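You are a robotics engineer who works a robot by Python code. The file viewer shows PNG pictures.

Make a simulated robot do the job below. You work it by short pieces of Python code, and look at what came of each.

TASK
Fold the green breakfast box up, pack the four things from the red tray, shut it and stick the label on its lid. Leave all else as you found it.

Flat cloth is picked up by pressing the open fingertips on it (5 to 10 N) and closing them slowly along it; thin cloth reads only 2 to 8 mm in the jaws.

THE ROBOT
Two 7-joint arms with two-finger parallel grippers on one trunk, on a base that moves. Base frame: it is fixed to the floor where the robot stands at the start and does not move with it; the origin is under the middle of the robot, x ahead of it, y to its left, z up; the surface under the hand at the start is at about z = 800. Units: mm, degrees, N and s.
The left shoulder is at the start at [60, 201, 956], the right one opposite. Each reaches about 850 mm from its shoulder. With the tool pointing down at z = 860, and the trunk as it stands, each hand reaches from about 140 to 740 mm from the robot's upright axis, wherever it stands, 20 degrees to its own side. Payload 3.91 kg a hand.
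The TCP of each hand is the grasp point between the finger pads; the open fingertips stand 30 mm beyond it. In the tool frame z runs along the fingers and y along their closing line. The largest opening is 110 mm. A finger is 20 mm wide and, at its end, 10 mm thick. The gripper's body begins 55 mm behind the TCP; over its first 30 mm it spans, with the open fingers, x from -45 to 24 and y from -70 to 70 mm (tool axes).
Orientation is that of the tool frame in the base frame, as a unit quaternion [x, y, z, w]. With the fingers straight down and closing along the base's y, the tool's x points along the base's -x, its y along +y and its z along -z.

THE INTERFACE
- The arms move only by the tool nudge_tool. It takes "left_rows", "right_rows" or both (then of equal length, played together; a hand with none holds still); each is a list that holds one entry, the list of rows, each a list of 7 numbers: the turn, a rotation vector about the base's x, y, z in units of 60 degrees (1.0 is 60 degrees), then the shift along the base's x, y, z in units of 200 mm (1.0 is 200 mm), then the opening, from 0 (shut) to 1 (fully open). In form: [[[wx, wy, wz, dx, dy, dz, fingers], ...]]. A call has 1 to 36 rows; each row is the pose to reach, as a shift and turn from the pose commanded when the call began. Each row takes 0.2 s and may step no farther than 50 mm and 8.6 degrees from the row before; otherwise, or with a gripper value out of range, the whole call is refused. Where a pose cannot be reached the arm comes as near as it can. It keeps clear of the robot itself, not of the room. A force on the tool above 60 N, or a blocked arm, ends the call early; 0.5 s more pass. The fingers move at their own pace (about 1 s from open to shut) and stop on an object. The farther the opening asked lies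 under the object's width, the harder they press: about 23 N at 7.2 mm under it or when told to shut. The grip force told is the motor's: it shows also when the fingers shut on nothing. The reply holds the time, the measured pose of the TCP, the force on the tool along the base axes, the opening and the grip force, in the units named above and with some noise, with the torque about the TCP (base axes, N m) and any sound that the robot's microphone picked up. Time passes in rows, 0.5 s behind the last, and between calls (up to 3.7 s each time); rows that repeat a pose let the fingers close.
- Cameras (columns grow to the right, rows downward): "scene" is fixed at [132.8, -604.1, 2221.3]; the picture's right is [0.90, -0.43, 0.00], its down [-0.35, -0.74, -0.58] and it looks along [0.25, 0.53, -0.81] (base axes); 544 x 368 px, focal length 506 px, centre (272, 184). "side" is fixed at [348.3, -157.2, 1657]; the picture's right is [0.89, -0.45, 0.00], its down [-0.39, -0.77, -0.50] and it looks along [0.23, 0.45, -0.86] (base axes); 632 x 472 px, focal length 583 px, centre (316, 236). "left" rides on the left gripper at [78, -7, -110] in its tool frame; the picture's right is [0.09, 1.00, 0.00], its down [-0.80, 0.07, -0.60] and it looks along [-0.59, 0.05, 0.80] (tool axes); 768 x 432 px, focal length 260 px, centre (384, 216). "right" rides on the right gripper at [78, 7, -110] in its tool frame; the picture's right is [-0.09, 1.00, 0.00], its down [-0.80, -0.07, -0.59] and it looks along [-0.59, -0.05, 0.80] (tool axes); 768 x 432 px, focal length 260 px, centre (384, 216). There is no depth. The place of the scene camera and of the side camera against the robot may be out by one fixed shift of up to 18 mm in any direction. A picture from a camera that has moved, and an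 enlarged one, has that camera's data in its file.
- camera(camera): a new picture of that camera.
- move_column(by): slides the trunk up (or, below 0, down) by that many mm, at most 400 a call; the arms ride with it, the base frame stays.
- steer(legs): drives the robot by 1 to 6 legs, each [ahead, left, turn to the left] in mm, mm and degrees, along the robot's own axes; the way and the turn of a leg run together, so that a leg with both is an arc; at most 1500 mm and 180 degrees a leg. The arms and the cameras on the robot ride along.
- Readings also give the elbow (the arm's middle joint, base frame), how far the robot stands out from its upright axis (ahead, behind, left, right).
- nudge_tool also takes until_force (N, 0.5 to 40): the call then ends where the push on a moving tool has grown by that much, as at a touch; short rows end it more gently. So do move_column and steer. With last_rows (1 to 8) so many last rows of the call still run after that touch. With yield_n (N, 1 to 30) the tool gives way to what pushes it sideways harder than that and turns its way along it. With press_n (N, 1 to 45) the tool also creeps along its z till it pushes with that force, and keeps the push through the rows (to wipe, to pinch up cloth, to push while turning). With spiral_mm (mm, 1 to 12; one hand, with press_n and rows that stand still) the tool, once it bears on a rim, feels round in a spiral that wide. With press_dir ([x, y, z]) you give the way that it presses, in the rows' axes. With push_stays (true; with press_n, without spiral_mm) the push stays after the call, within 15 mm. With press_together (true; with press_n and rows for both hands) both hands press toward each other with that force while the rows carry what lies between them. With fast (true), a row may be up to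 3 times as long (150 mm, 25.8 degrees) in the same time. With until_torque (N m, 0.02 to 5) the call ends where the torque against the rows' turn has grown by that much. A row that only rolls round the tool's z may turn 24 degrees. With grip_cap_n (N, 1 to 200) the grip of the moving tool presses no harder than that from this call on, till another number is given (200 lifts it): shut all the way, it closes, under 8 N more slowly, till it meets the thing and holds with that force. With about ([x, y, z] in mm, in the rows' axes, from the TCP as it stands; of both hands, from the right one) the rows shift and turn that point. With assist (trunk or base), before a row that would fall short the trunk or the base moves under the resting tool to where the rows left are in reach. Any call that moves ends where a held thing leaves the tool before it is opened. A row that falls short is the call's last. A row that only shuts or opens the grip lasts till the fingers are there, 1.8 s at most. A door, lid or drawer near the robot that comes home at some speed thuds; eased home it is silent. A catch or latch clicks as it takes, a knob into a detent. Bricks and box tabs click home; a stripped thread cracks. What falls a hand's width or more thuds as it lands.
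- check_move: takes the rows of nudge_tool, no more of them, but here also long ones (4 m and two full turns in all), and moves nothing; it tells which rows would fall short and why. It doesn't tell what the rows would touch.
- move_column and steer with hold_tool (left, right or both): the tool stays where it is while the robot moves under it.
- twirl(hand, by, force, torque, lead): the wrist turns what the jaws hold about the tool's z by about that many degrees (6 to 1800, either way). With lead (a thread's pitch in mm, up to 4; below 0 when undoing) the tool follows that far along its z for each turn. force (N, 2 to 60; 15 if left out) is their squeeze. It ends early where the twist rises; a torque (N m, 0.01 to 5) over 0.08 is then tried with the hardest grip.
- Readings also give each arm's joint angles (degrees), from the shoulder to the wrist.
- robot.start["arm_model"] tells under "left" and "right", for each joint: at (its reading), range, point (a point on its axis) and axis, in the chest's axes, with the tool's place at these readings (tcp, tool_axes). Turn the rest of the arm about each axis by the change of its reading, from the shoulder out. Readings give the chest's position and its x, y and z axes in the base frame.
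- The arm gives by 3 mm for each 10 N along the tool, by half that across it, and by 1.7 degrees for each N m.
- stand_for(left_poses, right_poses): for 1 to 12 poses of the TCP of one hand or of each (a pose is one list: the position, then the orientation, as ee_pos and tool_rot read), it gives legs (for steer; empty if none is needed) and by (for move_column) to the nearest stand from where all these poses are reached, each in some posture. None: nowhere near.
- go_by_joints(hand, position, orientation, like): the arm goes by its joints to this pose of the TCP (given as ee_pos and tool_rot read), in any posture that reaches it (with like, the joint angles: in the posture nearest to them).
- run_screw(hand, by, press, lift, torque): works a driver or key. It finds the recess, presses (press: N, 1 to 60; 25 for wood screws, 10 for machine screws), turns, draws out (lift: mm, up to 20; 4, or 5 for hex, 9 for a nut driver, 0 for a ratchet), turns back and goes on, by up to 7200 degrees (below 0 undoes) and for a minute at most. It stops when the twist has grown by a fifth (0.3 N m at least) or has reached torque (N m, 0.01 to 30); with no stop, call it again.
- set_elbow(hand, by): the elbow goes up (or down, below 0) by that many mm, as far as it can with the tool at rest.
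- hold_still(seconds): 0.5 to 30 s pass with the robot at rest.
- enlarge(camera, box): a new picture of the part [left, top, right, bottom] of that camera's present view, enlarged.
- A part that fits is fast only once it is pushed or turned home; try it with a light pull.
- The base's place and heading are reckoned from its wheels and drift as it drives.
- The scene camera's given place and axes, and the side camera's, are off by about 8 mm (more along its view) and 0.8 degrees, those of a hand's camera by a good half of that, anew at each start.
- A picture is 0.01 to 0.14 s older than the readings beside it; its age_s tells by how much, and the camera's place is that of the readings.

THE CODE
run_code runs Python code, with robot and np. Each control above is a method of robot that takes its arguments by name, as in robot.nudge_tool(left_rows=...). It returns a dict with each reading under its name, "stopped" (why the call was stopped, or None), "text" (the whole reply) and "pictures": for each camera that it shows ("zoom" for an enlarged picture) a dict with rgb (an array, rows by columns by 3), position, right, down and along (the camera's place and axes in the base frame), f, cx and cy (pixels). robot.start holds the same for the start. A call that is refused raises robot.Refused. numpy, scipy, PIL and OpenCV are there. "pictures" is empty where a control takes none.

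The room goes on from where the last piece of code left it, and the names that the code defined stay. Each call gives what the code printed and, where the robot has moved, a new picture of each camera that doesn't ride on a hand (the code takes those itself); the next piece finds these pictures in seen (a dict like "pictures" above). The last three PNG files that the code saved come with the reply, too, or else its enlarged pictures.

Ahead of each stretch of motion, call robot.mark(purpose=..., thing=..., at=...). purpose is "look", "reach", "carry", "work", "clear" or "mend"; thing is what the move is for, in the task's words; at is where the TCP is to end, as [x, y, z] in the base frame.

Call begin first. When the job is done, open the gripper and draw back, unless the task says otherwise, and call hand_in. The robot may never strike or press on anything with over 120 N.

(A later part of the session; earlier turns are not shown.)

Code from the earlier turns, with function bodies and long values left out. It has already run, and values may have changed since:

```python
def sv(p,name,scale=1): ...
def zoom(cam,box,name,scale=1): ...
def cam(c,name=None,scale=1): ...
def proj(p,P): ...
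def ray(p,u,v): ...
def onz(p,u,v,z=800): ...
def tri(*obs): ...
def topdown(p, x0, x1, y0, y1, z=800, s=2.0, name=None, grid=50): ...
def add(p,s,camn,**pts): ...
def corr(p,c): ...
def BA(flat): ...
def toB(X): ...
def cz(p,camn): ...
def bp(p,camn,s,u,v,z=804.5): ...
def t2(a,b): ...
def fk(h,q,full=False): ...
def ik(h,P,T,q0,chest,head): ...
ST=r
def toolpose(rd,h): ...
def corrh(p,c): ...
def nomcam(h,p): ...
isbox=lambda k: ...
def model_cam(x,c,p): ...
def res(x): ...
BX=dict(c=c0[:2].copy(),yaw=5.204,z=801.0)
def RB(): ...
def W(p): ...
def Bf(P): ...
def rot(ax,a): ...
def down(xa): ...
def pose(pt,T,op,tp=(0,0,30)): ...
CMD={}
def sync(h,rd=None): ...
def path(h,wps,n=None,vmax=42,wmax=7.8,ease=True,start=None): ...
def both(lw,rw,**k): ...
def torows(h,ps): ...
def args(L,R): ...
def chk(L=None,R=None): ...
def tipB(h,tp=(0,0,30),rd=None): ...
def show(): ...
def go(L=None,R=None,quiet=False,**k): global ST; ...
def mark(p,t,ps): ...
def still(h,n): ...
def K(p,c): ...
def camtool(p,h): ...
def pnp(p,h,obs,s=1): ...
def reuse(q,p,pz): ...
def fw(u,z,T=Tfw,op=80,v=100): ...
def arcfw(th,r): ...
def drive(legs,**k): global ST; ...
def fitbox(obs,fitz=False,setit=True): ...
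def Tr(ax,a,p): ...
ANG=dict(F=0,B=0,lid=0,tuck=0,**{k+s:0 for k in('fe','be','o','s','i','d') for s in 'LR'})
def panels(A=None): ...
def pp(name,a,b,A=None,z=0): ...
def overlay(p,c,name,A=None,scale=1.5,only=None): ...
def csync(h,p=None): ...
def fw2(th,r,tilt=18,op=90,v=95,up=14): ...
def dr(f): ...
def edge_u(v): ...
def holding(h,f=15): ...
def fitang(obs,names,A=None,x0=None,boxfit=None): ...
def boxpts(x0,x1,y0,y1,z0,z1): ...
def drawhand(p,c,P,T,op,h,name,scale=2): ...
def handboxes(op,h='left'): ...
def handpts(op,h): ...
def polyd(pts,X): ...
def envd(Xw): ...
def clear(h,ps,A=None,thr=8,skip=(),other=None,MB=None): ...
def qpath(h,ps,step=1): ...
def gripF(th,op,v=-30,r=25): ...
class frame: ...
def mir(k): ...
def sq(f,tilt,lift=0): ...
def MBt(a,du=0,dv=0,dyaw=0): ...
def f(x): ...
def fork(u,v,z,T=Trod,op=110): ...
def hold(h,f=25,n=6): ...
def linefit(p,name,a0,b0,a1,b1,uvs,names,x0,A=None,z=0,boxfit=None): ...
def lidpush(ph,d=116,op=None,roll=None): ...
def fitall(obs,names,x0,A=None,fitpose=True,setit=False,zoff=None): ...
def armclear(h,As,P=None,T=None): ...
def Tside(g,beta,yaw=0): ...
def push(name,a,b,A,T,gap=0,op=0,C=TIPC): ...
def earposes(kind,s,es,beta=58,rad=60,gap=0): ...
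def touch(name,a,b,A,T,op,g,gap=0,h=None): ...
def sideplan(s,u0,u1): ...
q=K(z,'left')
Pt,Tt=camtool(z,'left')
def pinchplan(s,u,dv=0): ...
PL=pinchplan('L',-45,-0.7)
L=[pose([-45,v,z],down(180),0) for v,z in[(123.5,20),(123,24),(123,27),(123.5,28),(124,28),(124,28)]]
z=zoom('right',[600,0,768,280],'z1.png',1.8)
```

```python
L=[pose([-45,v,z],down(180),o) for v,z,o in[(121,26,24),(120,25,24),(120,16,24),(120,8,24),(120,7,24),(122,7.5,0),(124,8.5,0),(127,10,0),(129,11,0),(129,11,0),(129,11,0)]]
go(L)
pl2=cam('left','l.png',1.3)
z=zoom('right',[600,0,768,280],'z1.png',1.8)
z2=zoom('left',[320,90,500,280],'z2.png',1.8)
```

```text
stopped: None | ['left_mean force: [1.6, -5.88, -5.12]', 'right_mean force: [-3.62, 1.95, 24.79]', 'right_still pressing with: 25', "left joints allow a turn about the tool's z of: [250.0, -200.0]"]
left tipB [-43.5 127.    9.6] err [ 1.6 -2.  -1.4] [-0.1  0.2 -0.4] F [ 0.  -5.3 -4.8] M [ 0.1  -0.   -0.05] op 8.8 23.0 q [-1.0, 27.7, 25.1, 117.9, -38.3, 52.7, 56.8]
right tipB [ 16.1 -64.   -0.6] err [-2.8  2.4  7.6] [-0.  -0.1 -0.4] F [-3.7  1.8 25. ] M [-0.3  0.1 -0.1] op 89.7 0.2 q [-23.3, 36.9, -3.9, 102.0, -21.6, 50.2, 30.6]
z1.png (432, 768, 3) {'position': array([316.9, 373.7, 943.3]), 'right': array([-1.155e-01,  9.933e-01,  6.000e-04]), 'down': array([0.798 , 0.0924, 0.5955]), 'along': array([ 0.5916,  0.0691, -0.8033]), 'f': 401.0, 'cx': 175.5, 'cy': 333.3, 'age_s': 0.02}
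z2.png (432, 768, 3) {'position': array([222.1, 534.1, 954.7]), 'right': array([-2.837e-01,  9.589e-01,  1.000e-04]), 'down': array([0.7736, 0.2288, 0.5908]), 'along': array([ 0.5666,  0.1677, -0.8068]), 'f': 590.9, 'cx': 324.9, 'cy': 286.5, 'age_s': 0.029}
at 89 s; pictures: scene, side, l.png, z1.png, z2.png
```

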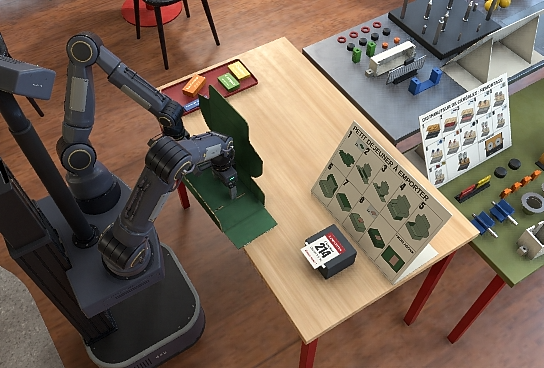

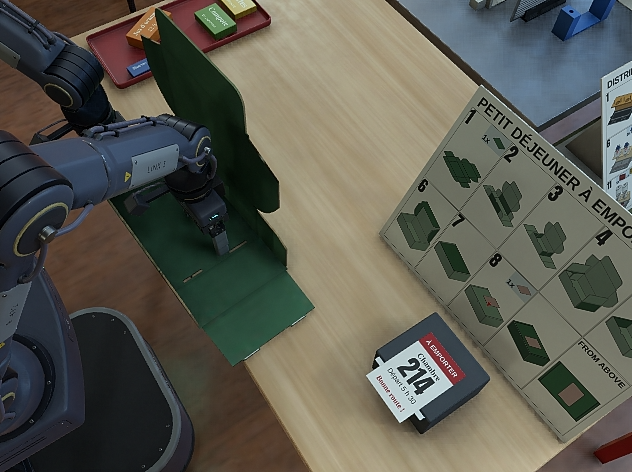

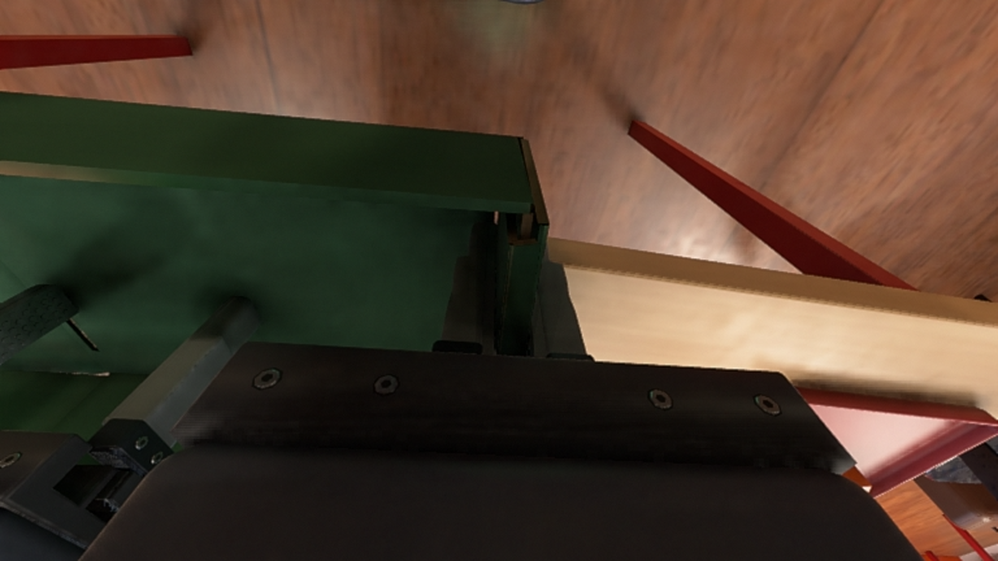

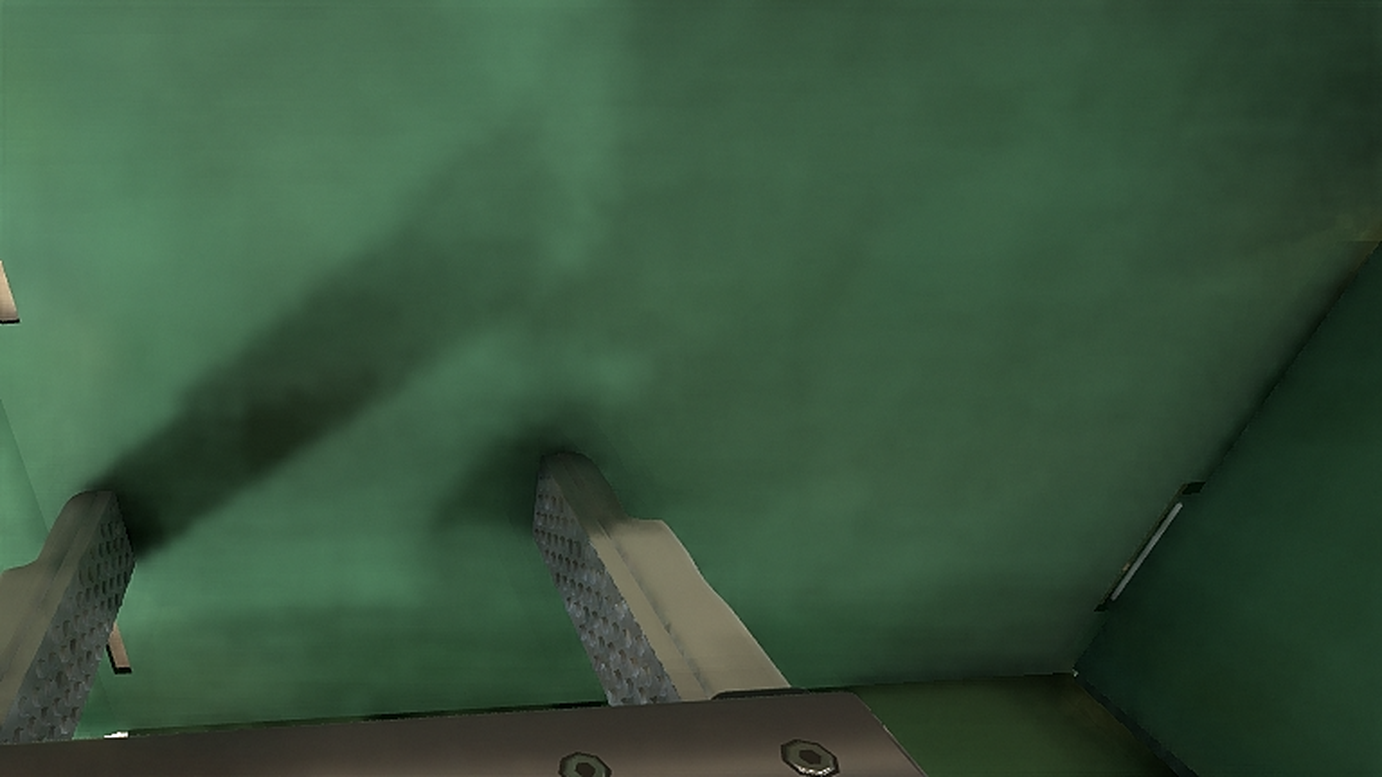

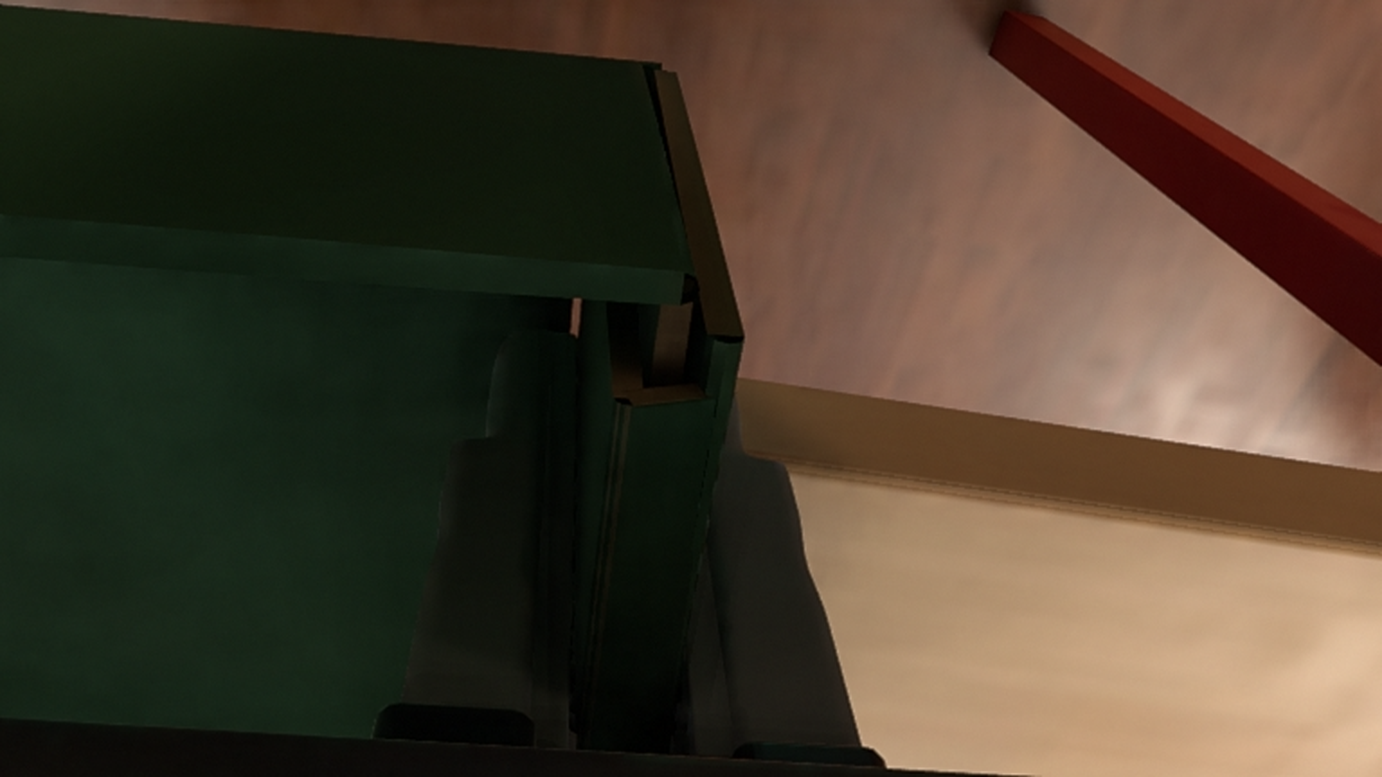

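```python
print(ST['text'][-400:])
L=[pose([-44,v,z],down(180),o) for v,z,o in[(126,8,0),(125,6,0),(125,6,0),(124,8,30),(123,9,30),(123,10,30),(123,10,30)]]
go(L)
print(ST['text'][-300:])
z=zoom('right',[650,150,730,250],'z1.png',1.8)
z2=zoom('left',[320,90,500,280],'z2.png',1.8)
```

```text
23.3, 36.9, -3.9, 102.0, -21.6, 50.2, 30.6]
right_elbow: [215.1, 223.8, 1239.9]
left joints allow a turn about the tool's z of: [250.0, -200.0]
trunk travel left (down, up): [-400.0, 190.0]
robot x, y, heading: [-56.5, 406.9, 6.9]
stands out: [500.0, 287.0, 376.0, 293.0]
chest position: [-56.9, 408.9, 956.1]
chest axes: [[0.9925, 0.1221, -0.0007], [-0.1221, 0.9925, -0.0002], [0.0007, 0.0003, 1.0]]
stopped: None | ['right_still pressing with: 25', "left joints allow a turn about the tool's z of: [250.0, -200.0]", 'heard: click, click']
left tipB [-43.8 123.4  10.1] err [0.4 0.4 0.1] [0.  0.3 0.1] F [-0.2 -0.2  0. ] M [-0.02 -0.01 -0.03] op 30.2 0.1 q [-1.8, 28.2, 25.0, 117.4, -38.2, 52.9, 57.8]
right tipB [ 16.1 -64.   -0.6] err [-2.8  2.4  7.6] [-0.  -0.1 -0.4] F [-2.8  1.  23.7] M [-0.28  0.11 -0.07] op 89.7 0.1 q [-23.2, 36.9, -3.9, 102.0, -21.6, 50.1, 30.5]
s z of: [250.0, -200.0]
trunk travel left (down, up): [-400.0, 190.0]
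robot x, y, heading: [-56.5, 406.9, 6.9]
stands out: [500.0, 287.0, 373.0, 293.0]
chest position: [-57.2, 409.3, 956.2]
chest axes: [[0.9925, 0.1223, -0.0004], [-0.1223, 0.9925, -0.0006], [0.0003, 0.0006, 1.0]]
heard: click, click
z1.png (432, 768, 3) {'position': array([316.9, 373.7, 943.2]), 'right': array([-1.155e-01,  9.933e-01,  5.000e-04]), 'down': array([0.7976, 0.0924, 0.596 ]), 'along': array([ 0.592 ,  0.0691, -0.8029]), 'f': 1122.7, 'cx': -890.9, 'cy': 285.1, 'age_s': 0.02}
z2.png (432, 768, 3) {'position': array([222.8, 530. , 954.1]), 'right': array([-2.927e-01,  9.562e-01,  3.000e-04]), 'down': array([0.7701, 0.2355, 0.5928]), 'along': array([ 0.5668,  0.1737, -0.8053]), 'f': 590.9, 'cx': 324.9, 'cy': 286.5, 'age_s': 0.029}
at 90 s; pictures: scene, side, z1.png, z2.png
```

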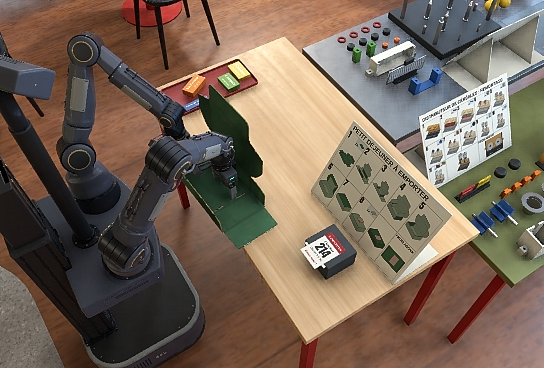

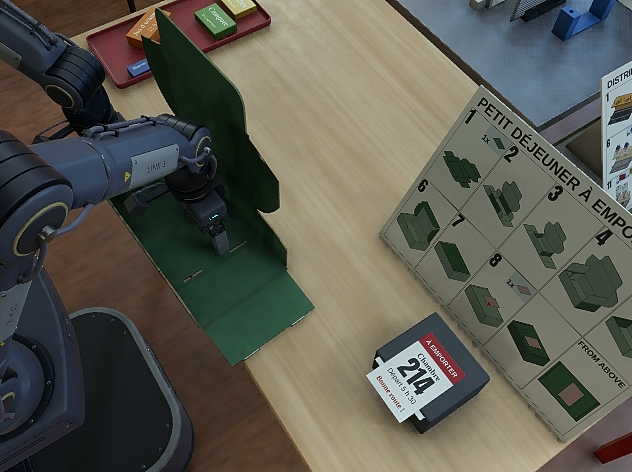

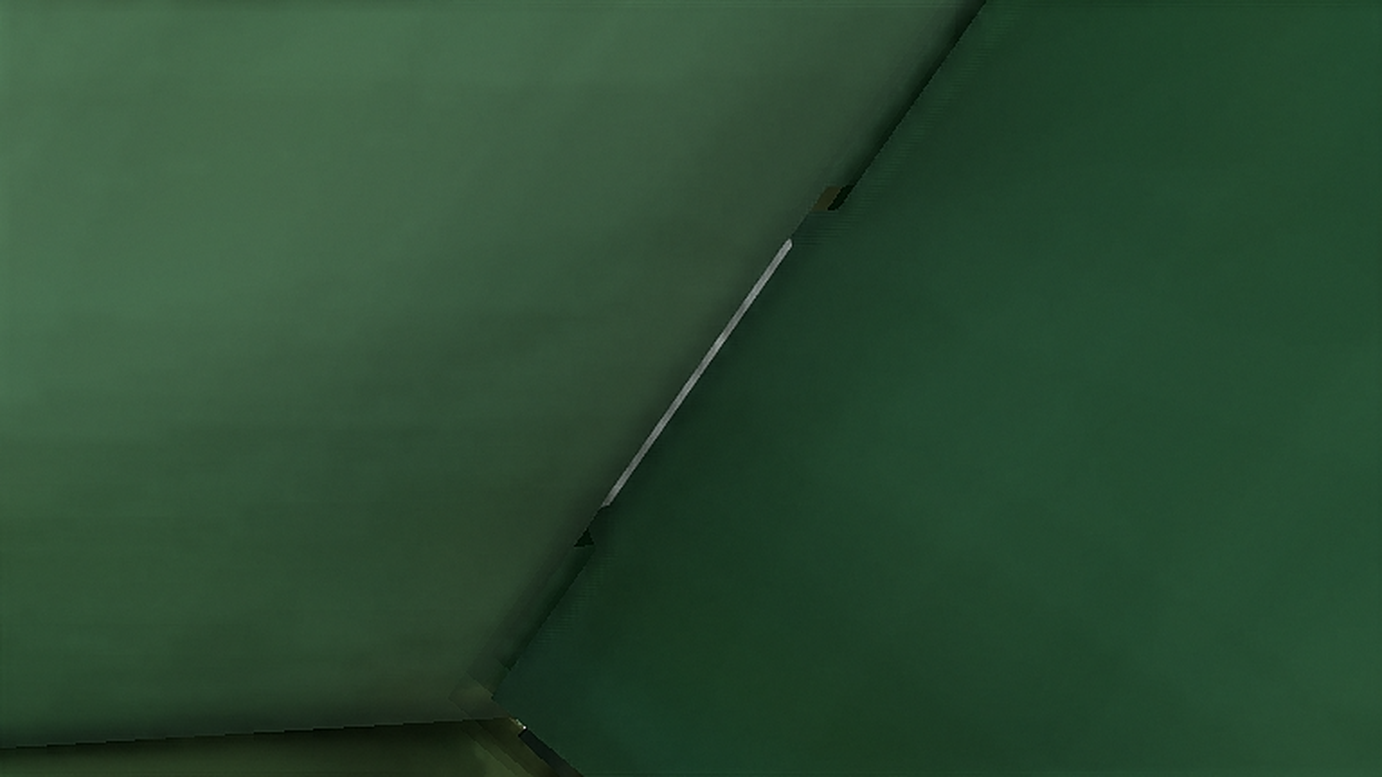

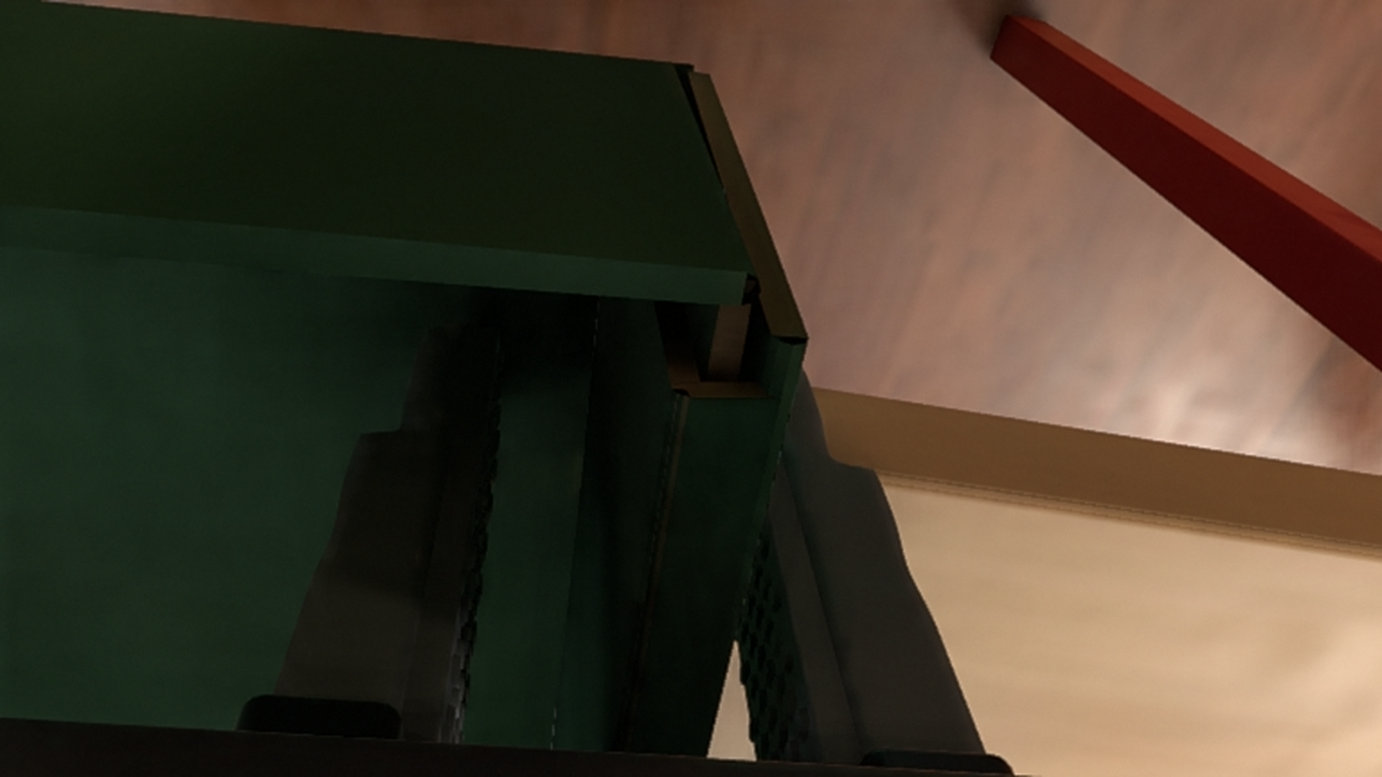

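```python
ANG.update(oL=88,sL=88,iL=92,feL=89,beL=89,B=85,F=85)
csync('left',z2)
Pl,Tl,_=CMD['left']; print(Bf(Pl+Tl@[0,0,30]))
g0=pose([-44,126,14],down(180),0)
NEW=dict(c=BX['c']+[2,0],yaw=3.0)
def blend(f): return dict(c=BX['c']+(NEW['c']-BX['c'])*f,yaw=BX['yaw']+(NEW['yaw']-BX['yaw'])*f)
L=[pose([-44,125,12],down(180),14),g0,g0,g0]; fr=[0,0,0,0]
for f in(.12,.4,.7,.92,1):
    with frame(**blend(f)): L.append(pose([-44,126,14.5],down(180),0)); fr.append(f)
with frame(**NEW):
    L+=[pose([-44,126,14.5],down(180),50)]*2
    L+=path('left',[pose([-42,124,80],down(180),60),pose([-25,100,98],down(180),70),pose([8,60,88],down(180),80),pose([20,52,50],down(180),80),pose([20,52,3],down(180),80)],start=L[-1])
    Tr2=Tside(-1,58)
    Rw2=[pose([5,-150,40],Tside(-1,22),50),pose([20,-228,52],Tside(-1,45),10),pose([80,-240,52],Tr2,0),pose([112,-215,42],Tr2,0)]
R=path('right',[pose([17,-68,18],down(180),85)]+Rw2,n=len(L)-3); R+=[R[-1]]*3
fr+=[1]*(len(L)-len(fr)); print(len(L))
for i in range(1,len(L),1):
    with frame(**blend(fr[i])):
        if i>=10: clear('left',[L[i]],thr=5)
        clear('right',[R[i]],thr=9,other=[L[i]])
chk(L,R)
```

```text
[-43.23525251 122.37650028  10.23936982]
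18
right near: {}
right near: {}
right near: {}
right near: {}
right near: {}
right near: {}
right near: {}
right near: {}
right near: {}
left near: {}
right near: {}
left near: {}
right near: {}
left near: {}
right near: {}
left near: {}
right near: {}
left near: {}
right near: {}
left near: {}
right near: {}
left near: {}
right near: {}
left near: {'tip+/base': (3.0, 0), 'tip-/base': (3.0, 0)}
right near: {}
every row is in reach
at 90 s; pictures: scene, side
```

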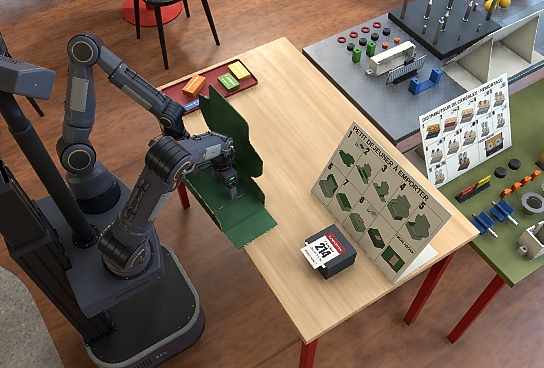

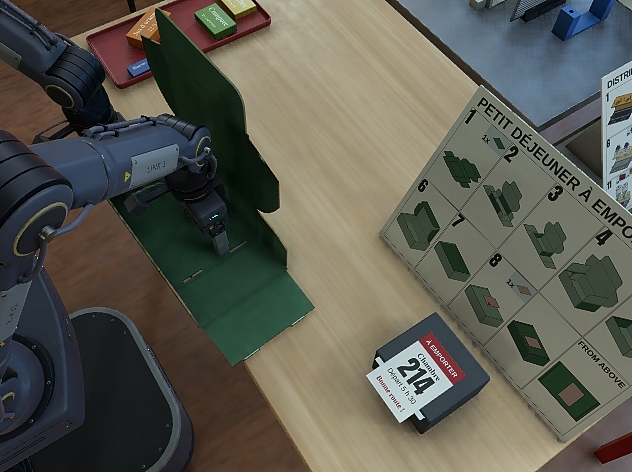

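```python
L=L[:10]+[L[10]]+L[10:]; R=R+[R[-1]]
mark('work','green breakfast box (turn it; hold the floor with the left hand)',L[-1])
go(L,R); BX.update(NEW); hold('left',25)
pl2=cam('left','l.png',1.3); pr2=cam('right','r.png',1.3)
zs=zoom('side',[90,60,380,380],'z1.png',2)
```

```text
stopped: None | ["left joints allow a turn about the tool's z of: [240.0, -200.0]", "right joints allow a turn about the tool's z of: [220.0, -200.0]"]
left tipB [30.4 48.   2.9] err [ 0.7  0.1 -0.1] [-0.2 -0.1 -0.3] F [ 0.6 -0.7  0. ] M [-0.02  0.01 -0.02] op 80.3 0.1 q [-7.4, 43.5, 26.1, 97.6, -41.5, 60.1, 51.1]
right tipB [  75.3 -228.1   39.8] err [-4.8  1.7 -2.3] [ 0.2  0.1 -0.1] F [ 0.   0.5 -0.2] M [-0.04 -0.03 -0.03] op 0.0 17.2 q [31.1, 41.7, 7.7, 79.4, 31.8, 75.5, -34.1]
stopped: None | ['left_mean force: [-3.39, 1.56, 18.11]', 'left_still pressing with: 25', 'right_mean force: [0.3, -0.1, 0.16]', "left joints allow a turn about the tool's z of: [240.0, -200.0]"]
left tipB [20.  52.4 -0.7] err [0. 0. 0.] [0. 0. 0.] F [-4.4  1.9 24.4] M [0.07 0.18 0.04] op 80.1 0.1 q [-7.6, 44.2, 25.6, 97.3, -41.8, 59.8, 51.2]
right tipB [ 106.7 -213.9   39.5] err [-5.3  1.1 -2.6] [ 0.2  0.1 -0.1] F [-0.1  0.3  0.2] M [ 0.03 -0.   -0.01] op 0.0 16.8 q [31.0, 42.0, 7.6, 79.1, 31.8, 75.6, -34.1]
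z1.png (472, 632, 3) {'position': array([ 348.3, -157.2, 1657. ]), 'right': array([ 0.8918, -0.4524,  0.    ]), 'down': array([-0.391 , -0.7708, -0.503 ]), 'along': array([ 0.2275,  0.4486, -0.8643]), 'f': 859.9, 'cx': 435.5, 'cy': 259.6, 'age_s': 0.107}
at 97 s; pictures: scene, side, l.png, r.png, z1.png
```

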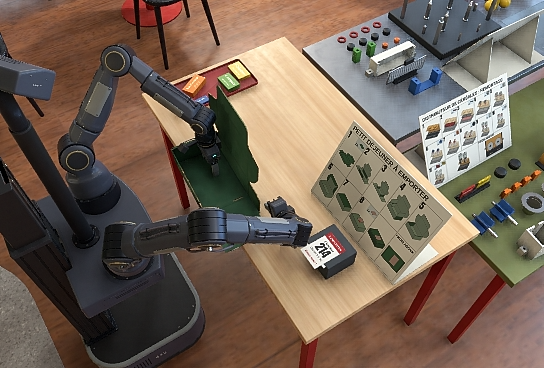

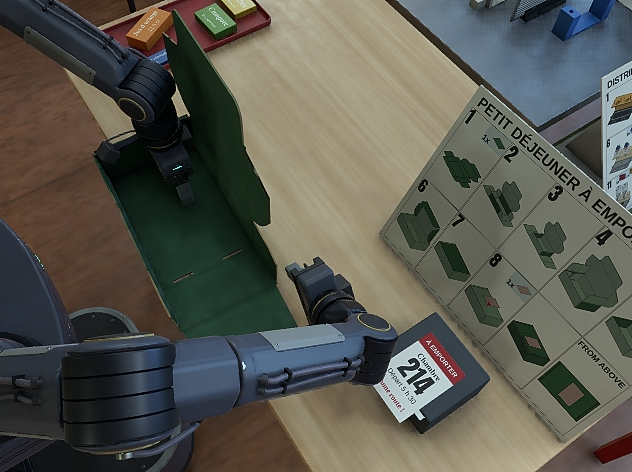

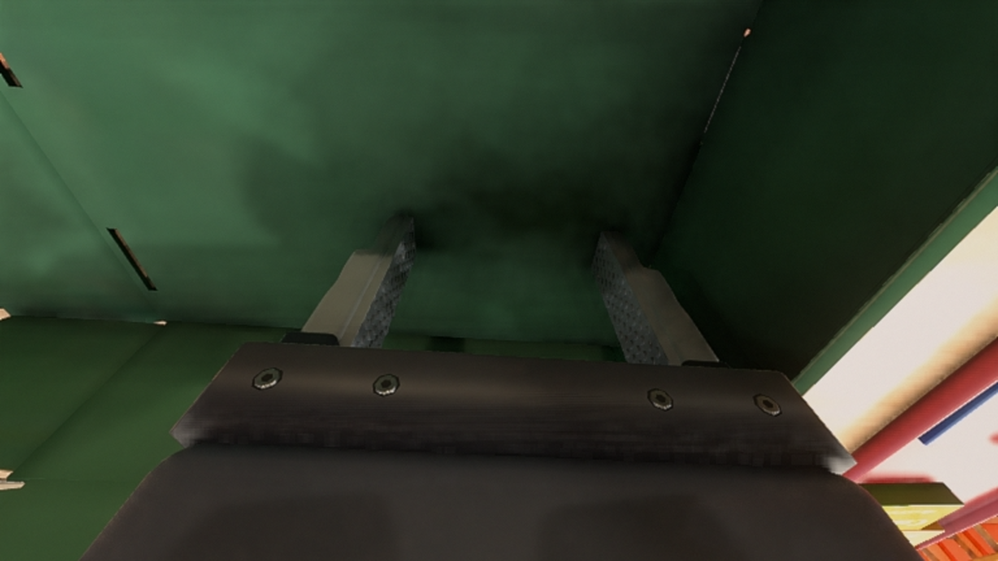

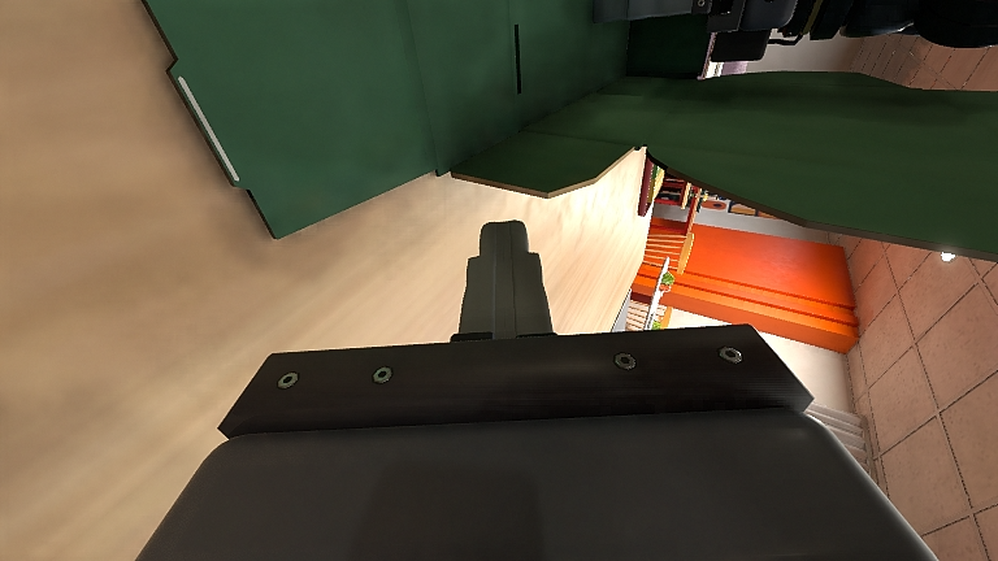

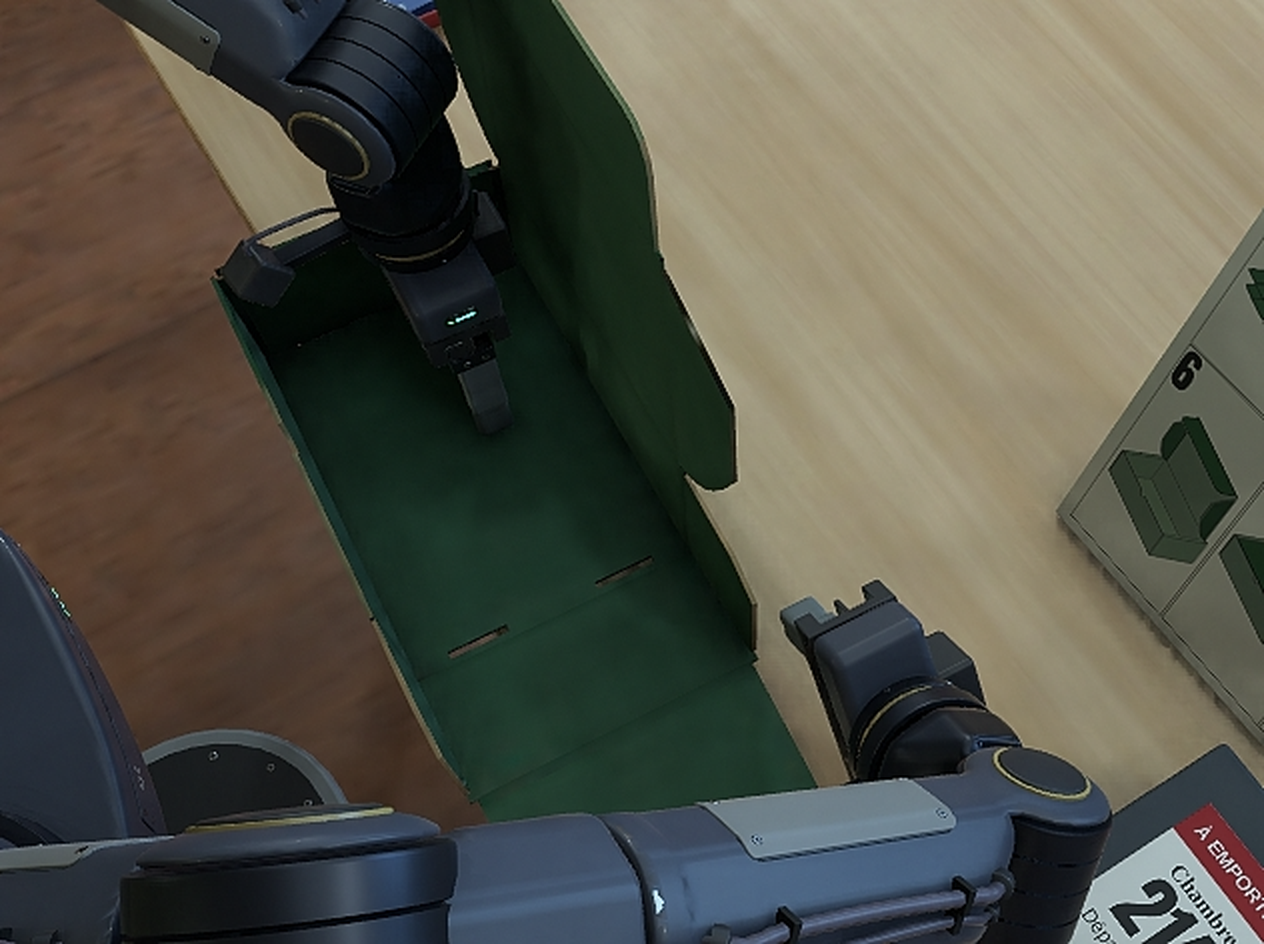

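```python
qr=K(pr2,'right'); ql=K(pl2,'left'); qs=K(zs,'side'); S=1.3
obr=[(qr,n,a,b,u/S,v/S) for n,a,b,u,v in [('iR',77.8,-288.8,275,237),('base',27.1,-121.6,517,24),('base',62,-121.6,519,94),('oR',85,-206.5,438,175),('beR',143.6,-204.8,546,192),('lid',164.5,-118,645,146)]]
obl=[(ql,n,a,b,u/S,v/S) for n,a,b,u,v in [('base',-27.1,-121.6,16,86),('base',27.1,-121.6,111,228),('base',62,-121.6,153,290),('base',-62,121,748,30)]]
obs_=[(qs,n,a,b,u/2,v/2) for n,a,b,u,v in [('base',-62,-121.6,449,655),('base',-27.1,-121.6,507,628),('base',27.1,-121.6,595,585),('base',62,-121.6,652,559),('F',-161.7,-125.3,373,620),('F',-161.7,125.3,213,279),('lid',326.7,-118,663,258),('dR',295,-185.5,734,407)]]
fitall(obr,['B'],[86]); fitall(obl,[],[]); fitall(obs_,['B','F'],[86,85]); x=fitall(obr+obl,['B'],[86],setit=True)
csync('right',pr2); print(Bf(CMD['right'][0]+CMD['right'][1]@[0,0,30]),tipB('right'))
print([round(edge_u(v),1) for v in(-370,-290,-170,0,128)])
```

```text
pose [367.3 444.1   2.9] {'B': 85.8} res [-0.5, -0.4, -0.5, 0.3, 0.3, -0.1, 0.9, 0.1, 0.2, 1.1, 0.4, -0.8]
pose [366.9 440.9   3.3] {} res [-0.0, 0.5, -0.4, -0.1, -0.5, 0.4, 0.7, 0.0]
pose [368.7 441.6   3.5] {'B': 85.4, 'F': 86.6} res [-0.1, 0.6, 0.1, -0.0, 0.5, 0.2, -0.1, -0.3, 0.1, -0.8, -0.6, -0.2, 0.5, 0.4, -0.4, 0.0]
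pose [366.5 442.    3.2] {'B': 86.2} res [-3.7, 2.4, -1.8, -0.1, -0.8, -0.1, -0.7, 1.1, -1.1, 1.6, 0.2, -1.5, 1.8, -0.3, 1.0, -0.6, 0.7, -0.1, 3.5, -0.1]
[ 107.95870578 -214.84035384   39.79040297] [ 106.06416668 -214.36353722   39.47162557]
[np.float64(-12.5), np.float64(-17.7), np.float64(-25.4), np.float64(-36.4), np.float64(-44.7)]
at 97 s; pictures: none, as the robot has not moved
```

```python
BX.update(c=np.array([367.2,443.0]),yaw=3.1); ANG.update(B=86,F=86)
ESb=[8,20,34,48,62,76,90,103,115,125,132,133]; ESf=[8,20,34,48,62,76,90,103,115,125,131,132]
app=path('right',[earposes('be','R',[0],gap=6)[0]],vmax=20)
B1=earposes('be','R',ESb)
mid=path('right',[pose([18,-130,40],Tr2,0),pose([-10,-205,42],Tr2,0),pose([-70,-228,42],Tr2,0),pose([-108,-212,40],Tr2,0),earposes('fe','R',[0],gap=6)[0]],vmax=36,start=B1[-1])
F1=earposes('fe','R',ESf)
pre=touch('iR',-66,-269,{},Tside(-1,62),0,-1,gap=6)
out=path('right',[pose([-22,-135,42],Tr2,0),pose([-42,-230,42],Tr2,0),pose([-66,-306,12],Tside(-1,60),0),pose([-66,-302,-22],Tside(-1,62),0),pre],vmax=32,start=F1[-1])
clear('right',app+B1,A=[{}]*len(app)+[{'beR':e} for e in ESb],other=[CMD['left']]); clear('right',mid[2:],A={'beR':89}); clear('right',F1,A=[{'beR':89,'feR':e} for e in ESf],other=[CMD['left']]); clear('right',out[2:],A={'beR':89,'feR':89})
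chk(None,app+B1+mid+F1); chk(None,B1[::4]+mid[::2]+F1[::3]+out)
```

```text
right near: {'tip+/beR': (0.0, 2), 'tip-/beR': (1.1, 2), 'fin+/beR': (1.3, 2), 'fin-/beR': (4.1, 2)}
right near: {'tip+/feR': (5.0, 5), 'tip-/feR': (5.7, 5), 'fin+/feR': (4.7, 5), 'fin-/feR': (5.7, 5)}
right near: {'tip+/feR': (0.0, 0), 'tip-/feR': (1.1, 0), 'fin+/feR': (1.3, 0), 'fin-/feR': (4.1, 0)}
right near: {'fin+/iR': (4.7, 8), 'sb/table': (7.4, 8)}
every row is in reach
every row is in reach
at 97 s; pictures: scene, side
```

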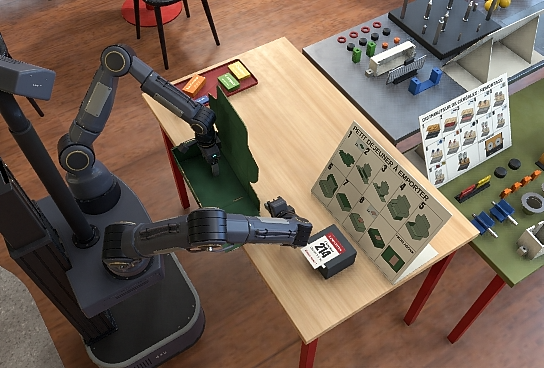

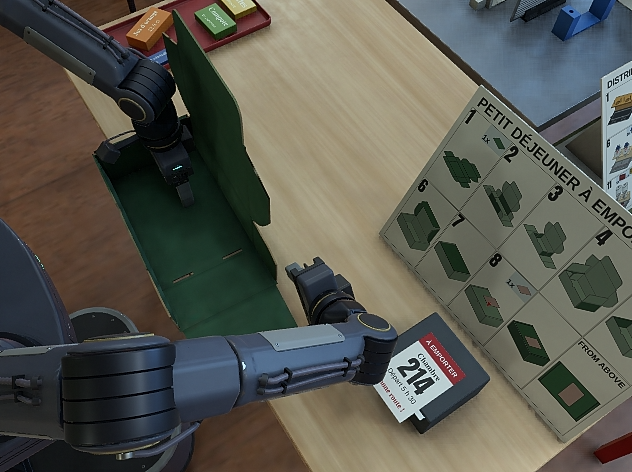

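```python
ESb=[8,20,34,48,62,76,90,103,115,124,130,131]; B1=earposes('be','R',ESb); F1=earposes('fe','R',ESb)
mark('work','green breakfast box (fold the right back ear in)',B1[-1]); go(None,app+B1,quiet=True); holding('left')
mark('reach','green breakfast box (right front ear)',mid[-1]); go(None,mid,quiet=True)
mark('work','green breakfast box (fold the right front ear in)',F1[-1]); go(None,F1,quiet=True); holding('left')
mark('reach','green breakfast box (right side panel)',out[-1]); go(None,out)
pl2=cam('left','l.png',1.3); pr2=cam('right','r.png',1.3)
zs=zoom('side',[110,150,330,380],'z1.png',2)
```

```text
stopped: None | ['left_still pressing with: 25', "right joints allow a turn about the tool's z of: [260.0, -200.0]"]
left tipB [19.7 51.1 -0.7] err [0.2 0.3 8.4] [-0.  -0.2 -0.3] F [-3.5  2.8 25.3] M [0.05 0.17 0.  ] op 80.1 0.1 q [-7.6, 44.2, 25.5, 97.3, -41.8, 59.7, 51.2]
right tipB [ -66.7 -271.1  -34.1] err [-0.7  0.2 -1.5] [0.3 0.1 0. ] F [ 0.   0.5 -0.2] M [0.04 0.01 0.01] op 0.0 17.4 q [50.4, 37.0, 2.9, 104.1, 29.4, 72.5, -61.9]
z1.png (472, 632, 3) {'position': array([ 348.3, -157.2, 1657. ]), 'right': array([ 0.8918, -0.4524,  0.    ]), 'down': array([-0.391 , -0.7708, -0.503 ]), 'along': array([ 0.2275,  0.4486, -0.8643]), 'f': 1196.4, 'cx': 513.0, 'cy': 176.5, 'age_s': 0.061}
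at 108 s; pictures: scene, side, l.png, r.png, z1.png
```

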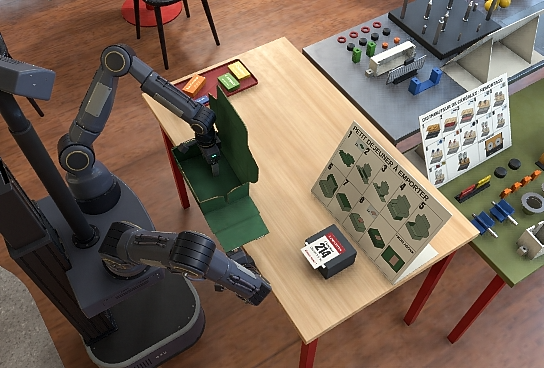

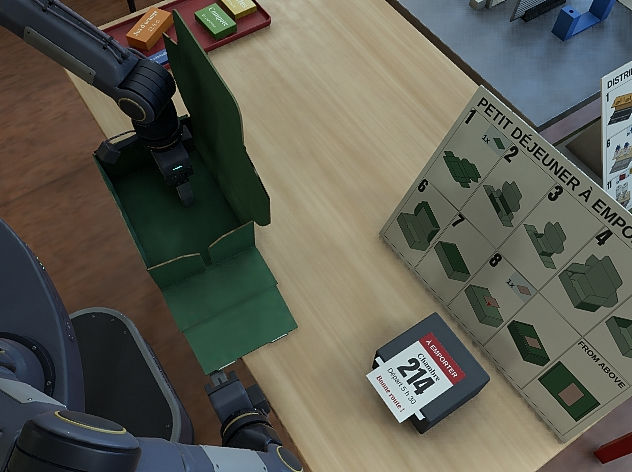

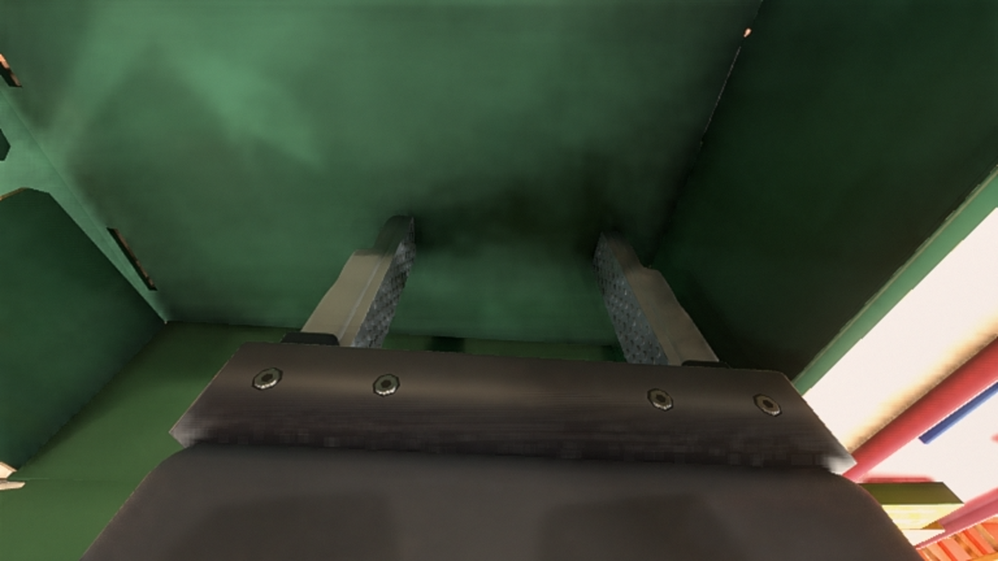

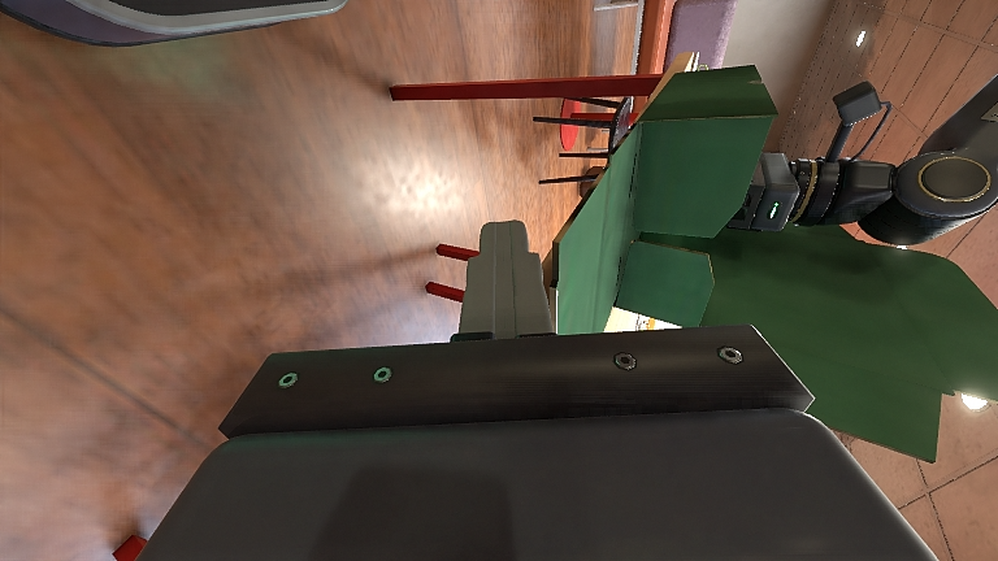

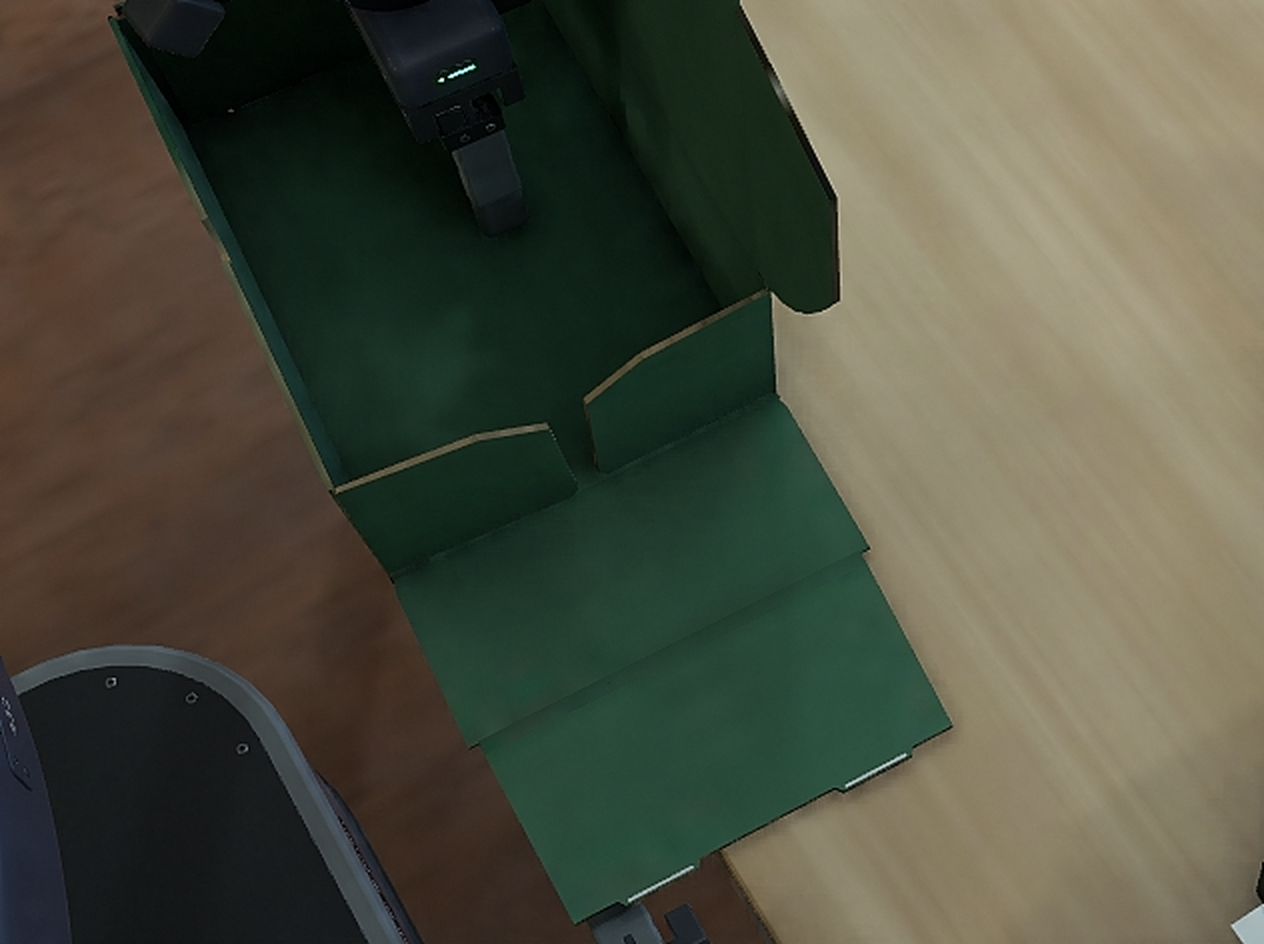

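```python
ANG.update(feR=88,beR=88)
S2,As2=sideplan('R',-66,-46)
clear('right',S2,A=As2,thr=8,other=[CMD['left']]); chk(None,S2)
mark('work','green breakfast box (raise the right side wall, roll its flap over)',S2[-1])
go(None,S2); holding('left')
pr2=cam('right','r.png',1.3)
z=zoom('right',[240,100,500,280],'z2.png',1.6)
```

```text
right near: {'tip+/iR': (0.0, 4), 'fin+/iR': (0.0, 0), 'sb/table': (7.6, 0), 'tip-/iR': (7.2, 9)}
every row is in reach
stopped: None | ['left_still pressing with: 25', "right joints allow a turn about the tool's z of: [130.0, -250.0]"]
left tipB [19.7 51.1 -0.7] err [0.2 0.3 8.4] [-0.  -0.2 -0.3] F [-4.2  1.2 24.6] M [0.17 0.13 0.03] op 80.1 0.1 q [-7.7, 44.3, 25.5, 97.3, -41.9, 59.7, 51.2]
right tipB [ -45.3 -102.6   81.7] err [ 0.7  0.8 -0.3] [ 0.5 -0.  -0. ] F [-0.1 -0.1  1.2] M [ 0.06 -0.01  0.02] op 72.0 0.0 q [-6.9, 17.8, 19.5, 112.3, -26.8, 62.6, 44.8]
z2.png (432, 768, 3) {'position': array([ 251.3,  339.6, 1025.9]), 'right': array([0.0327, 0.9994, 0.0054]), 'down': array([ 0.8036, -0.0295,  0.5945]), 'along': array([ 0.5943, -0.0151, -0.8041]), 'f': 623.7, 'cx': 417.6, 'cy': 278.4, 'age_s': 0.045}
at 112 s; pictures: scene, side, r.png, z2.png
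```

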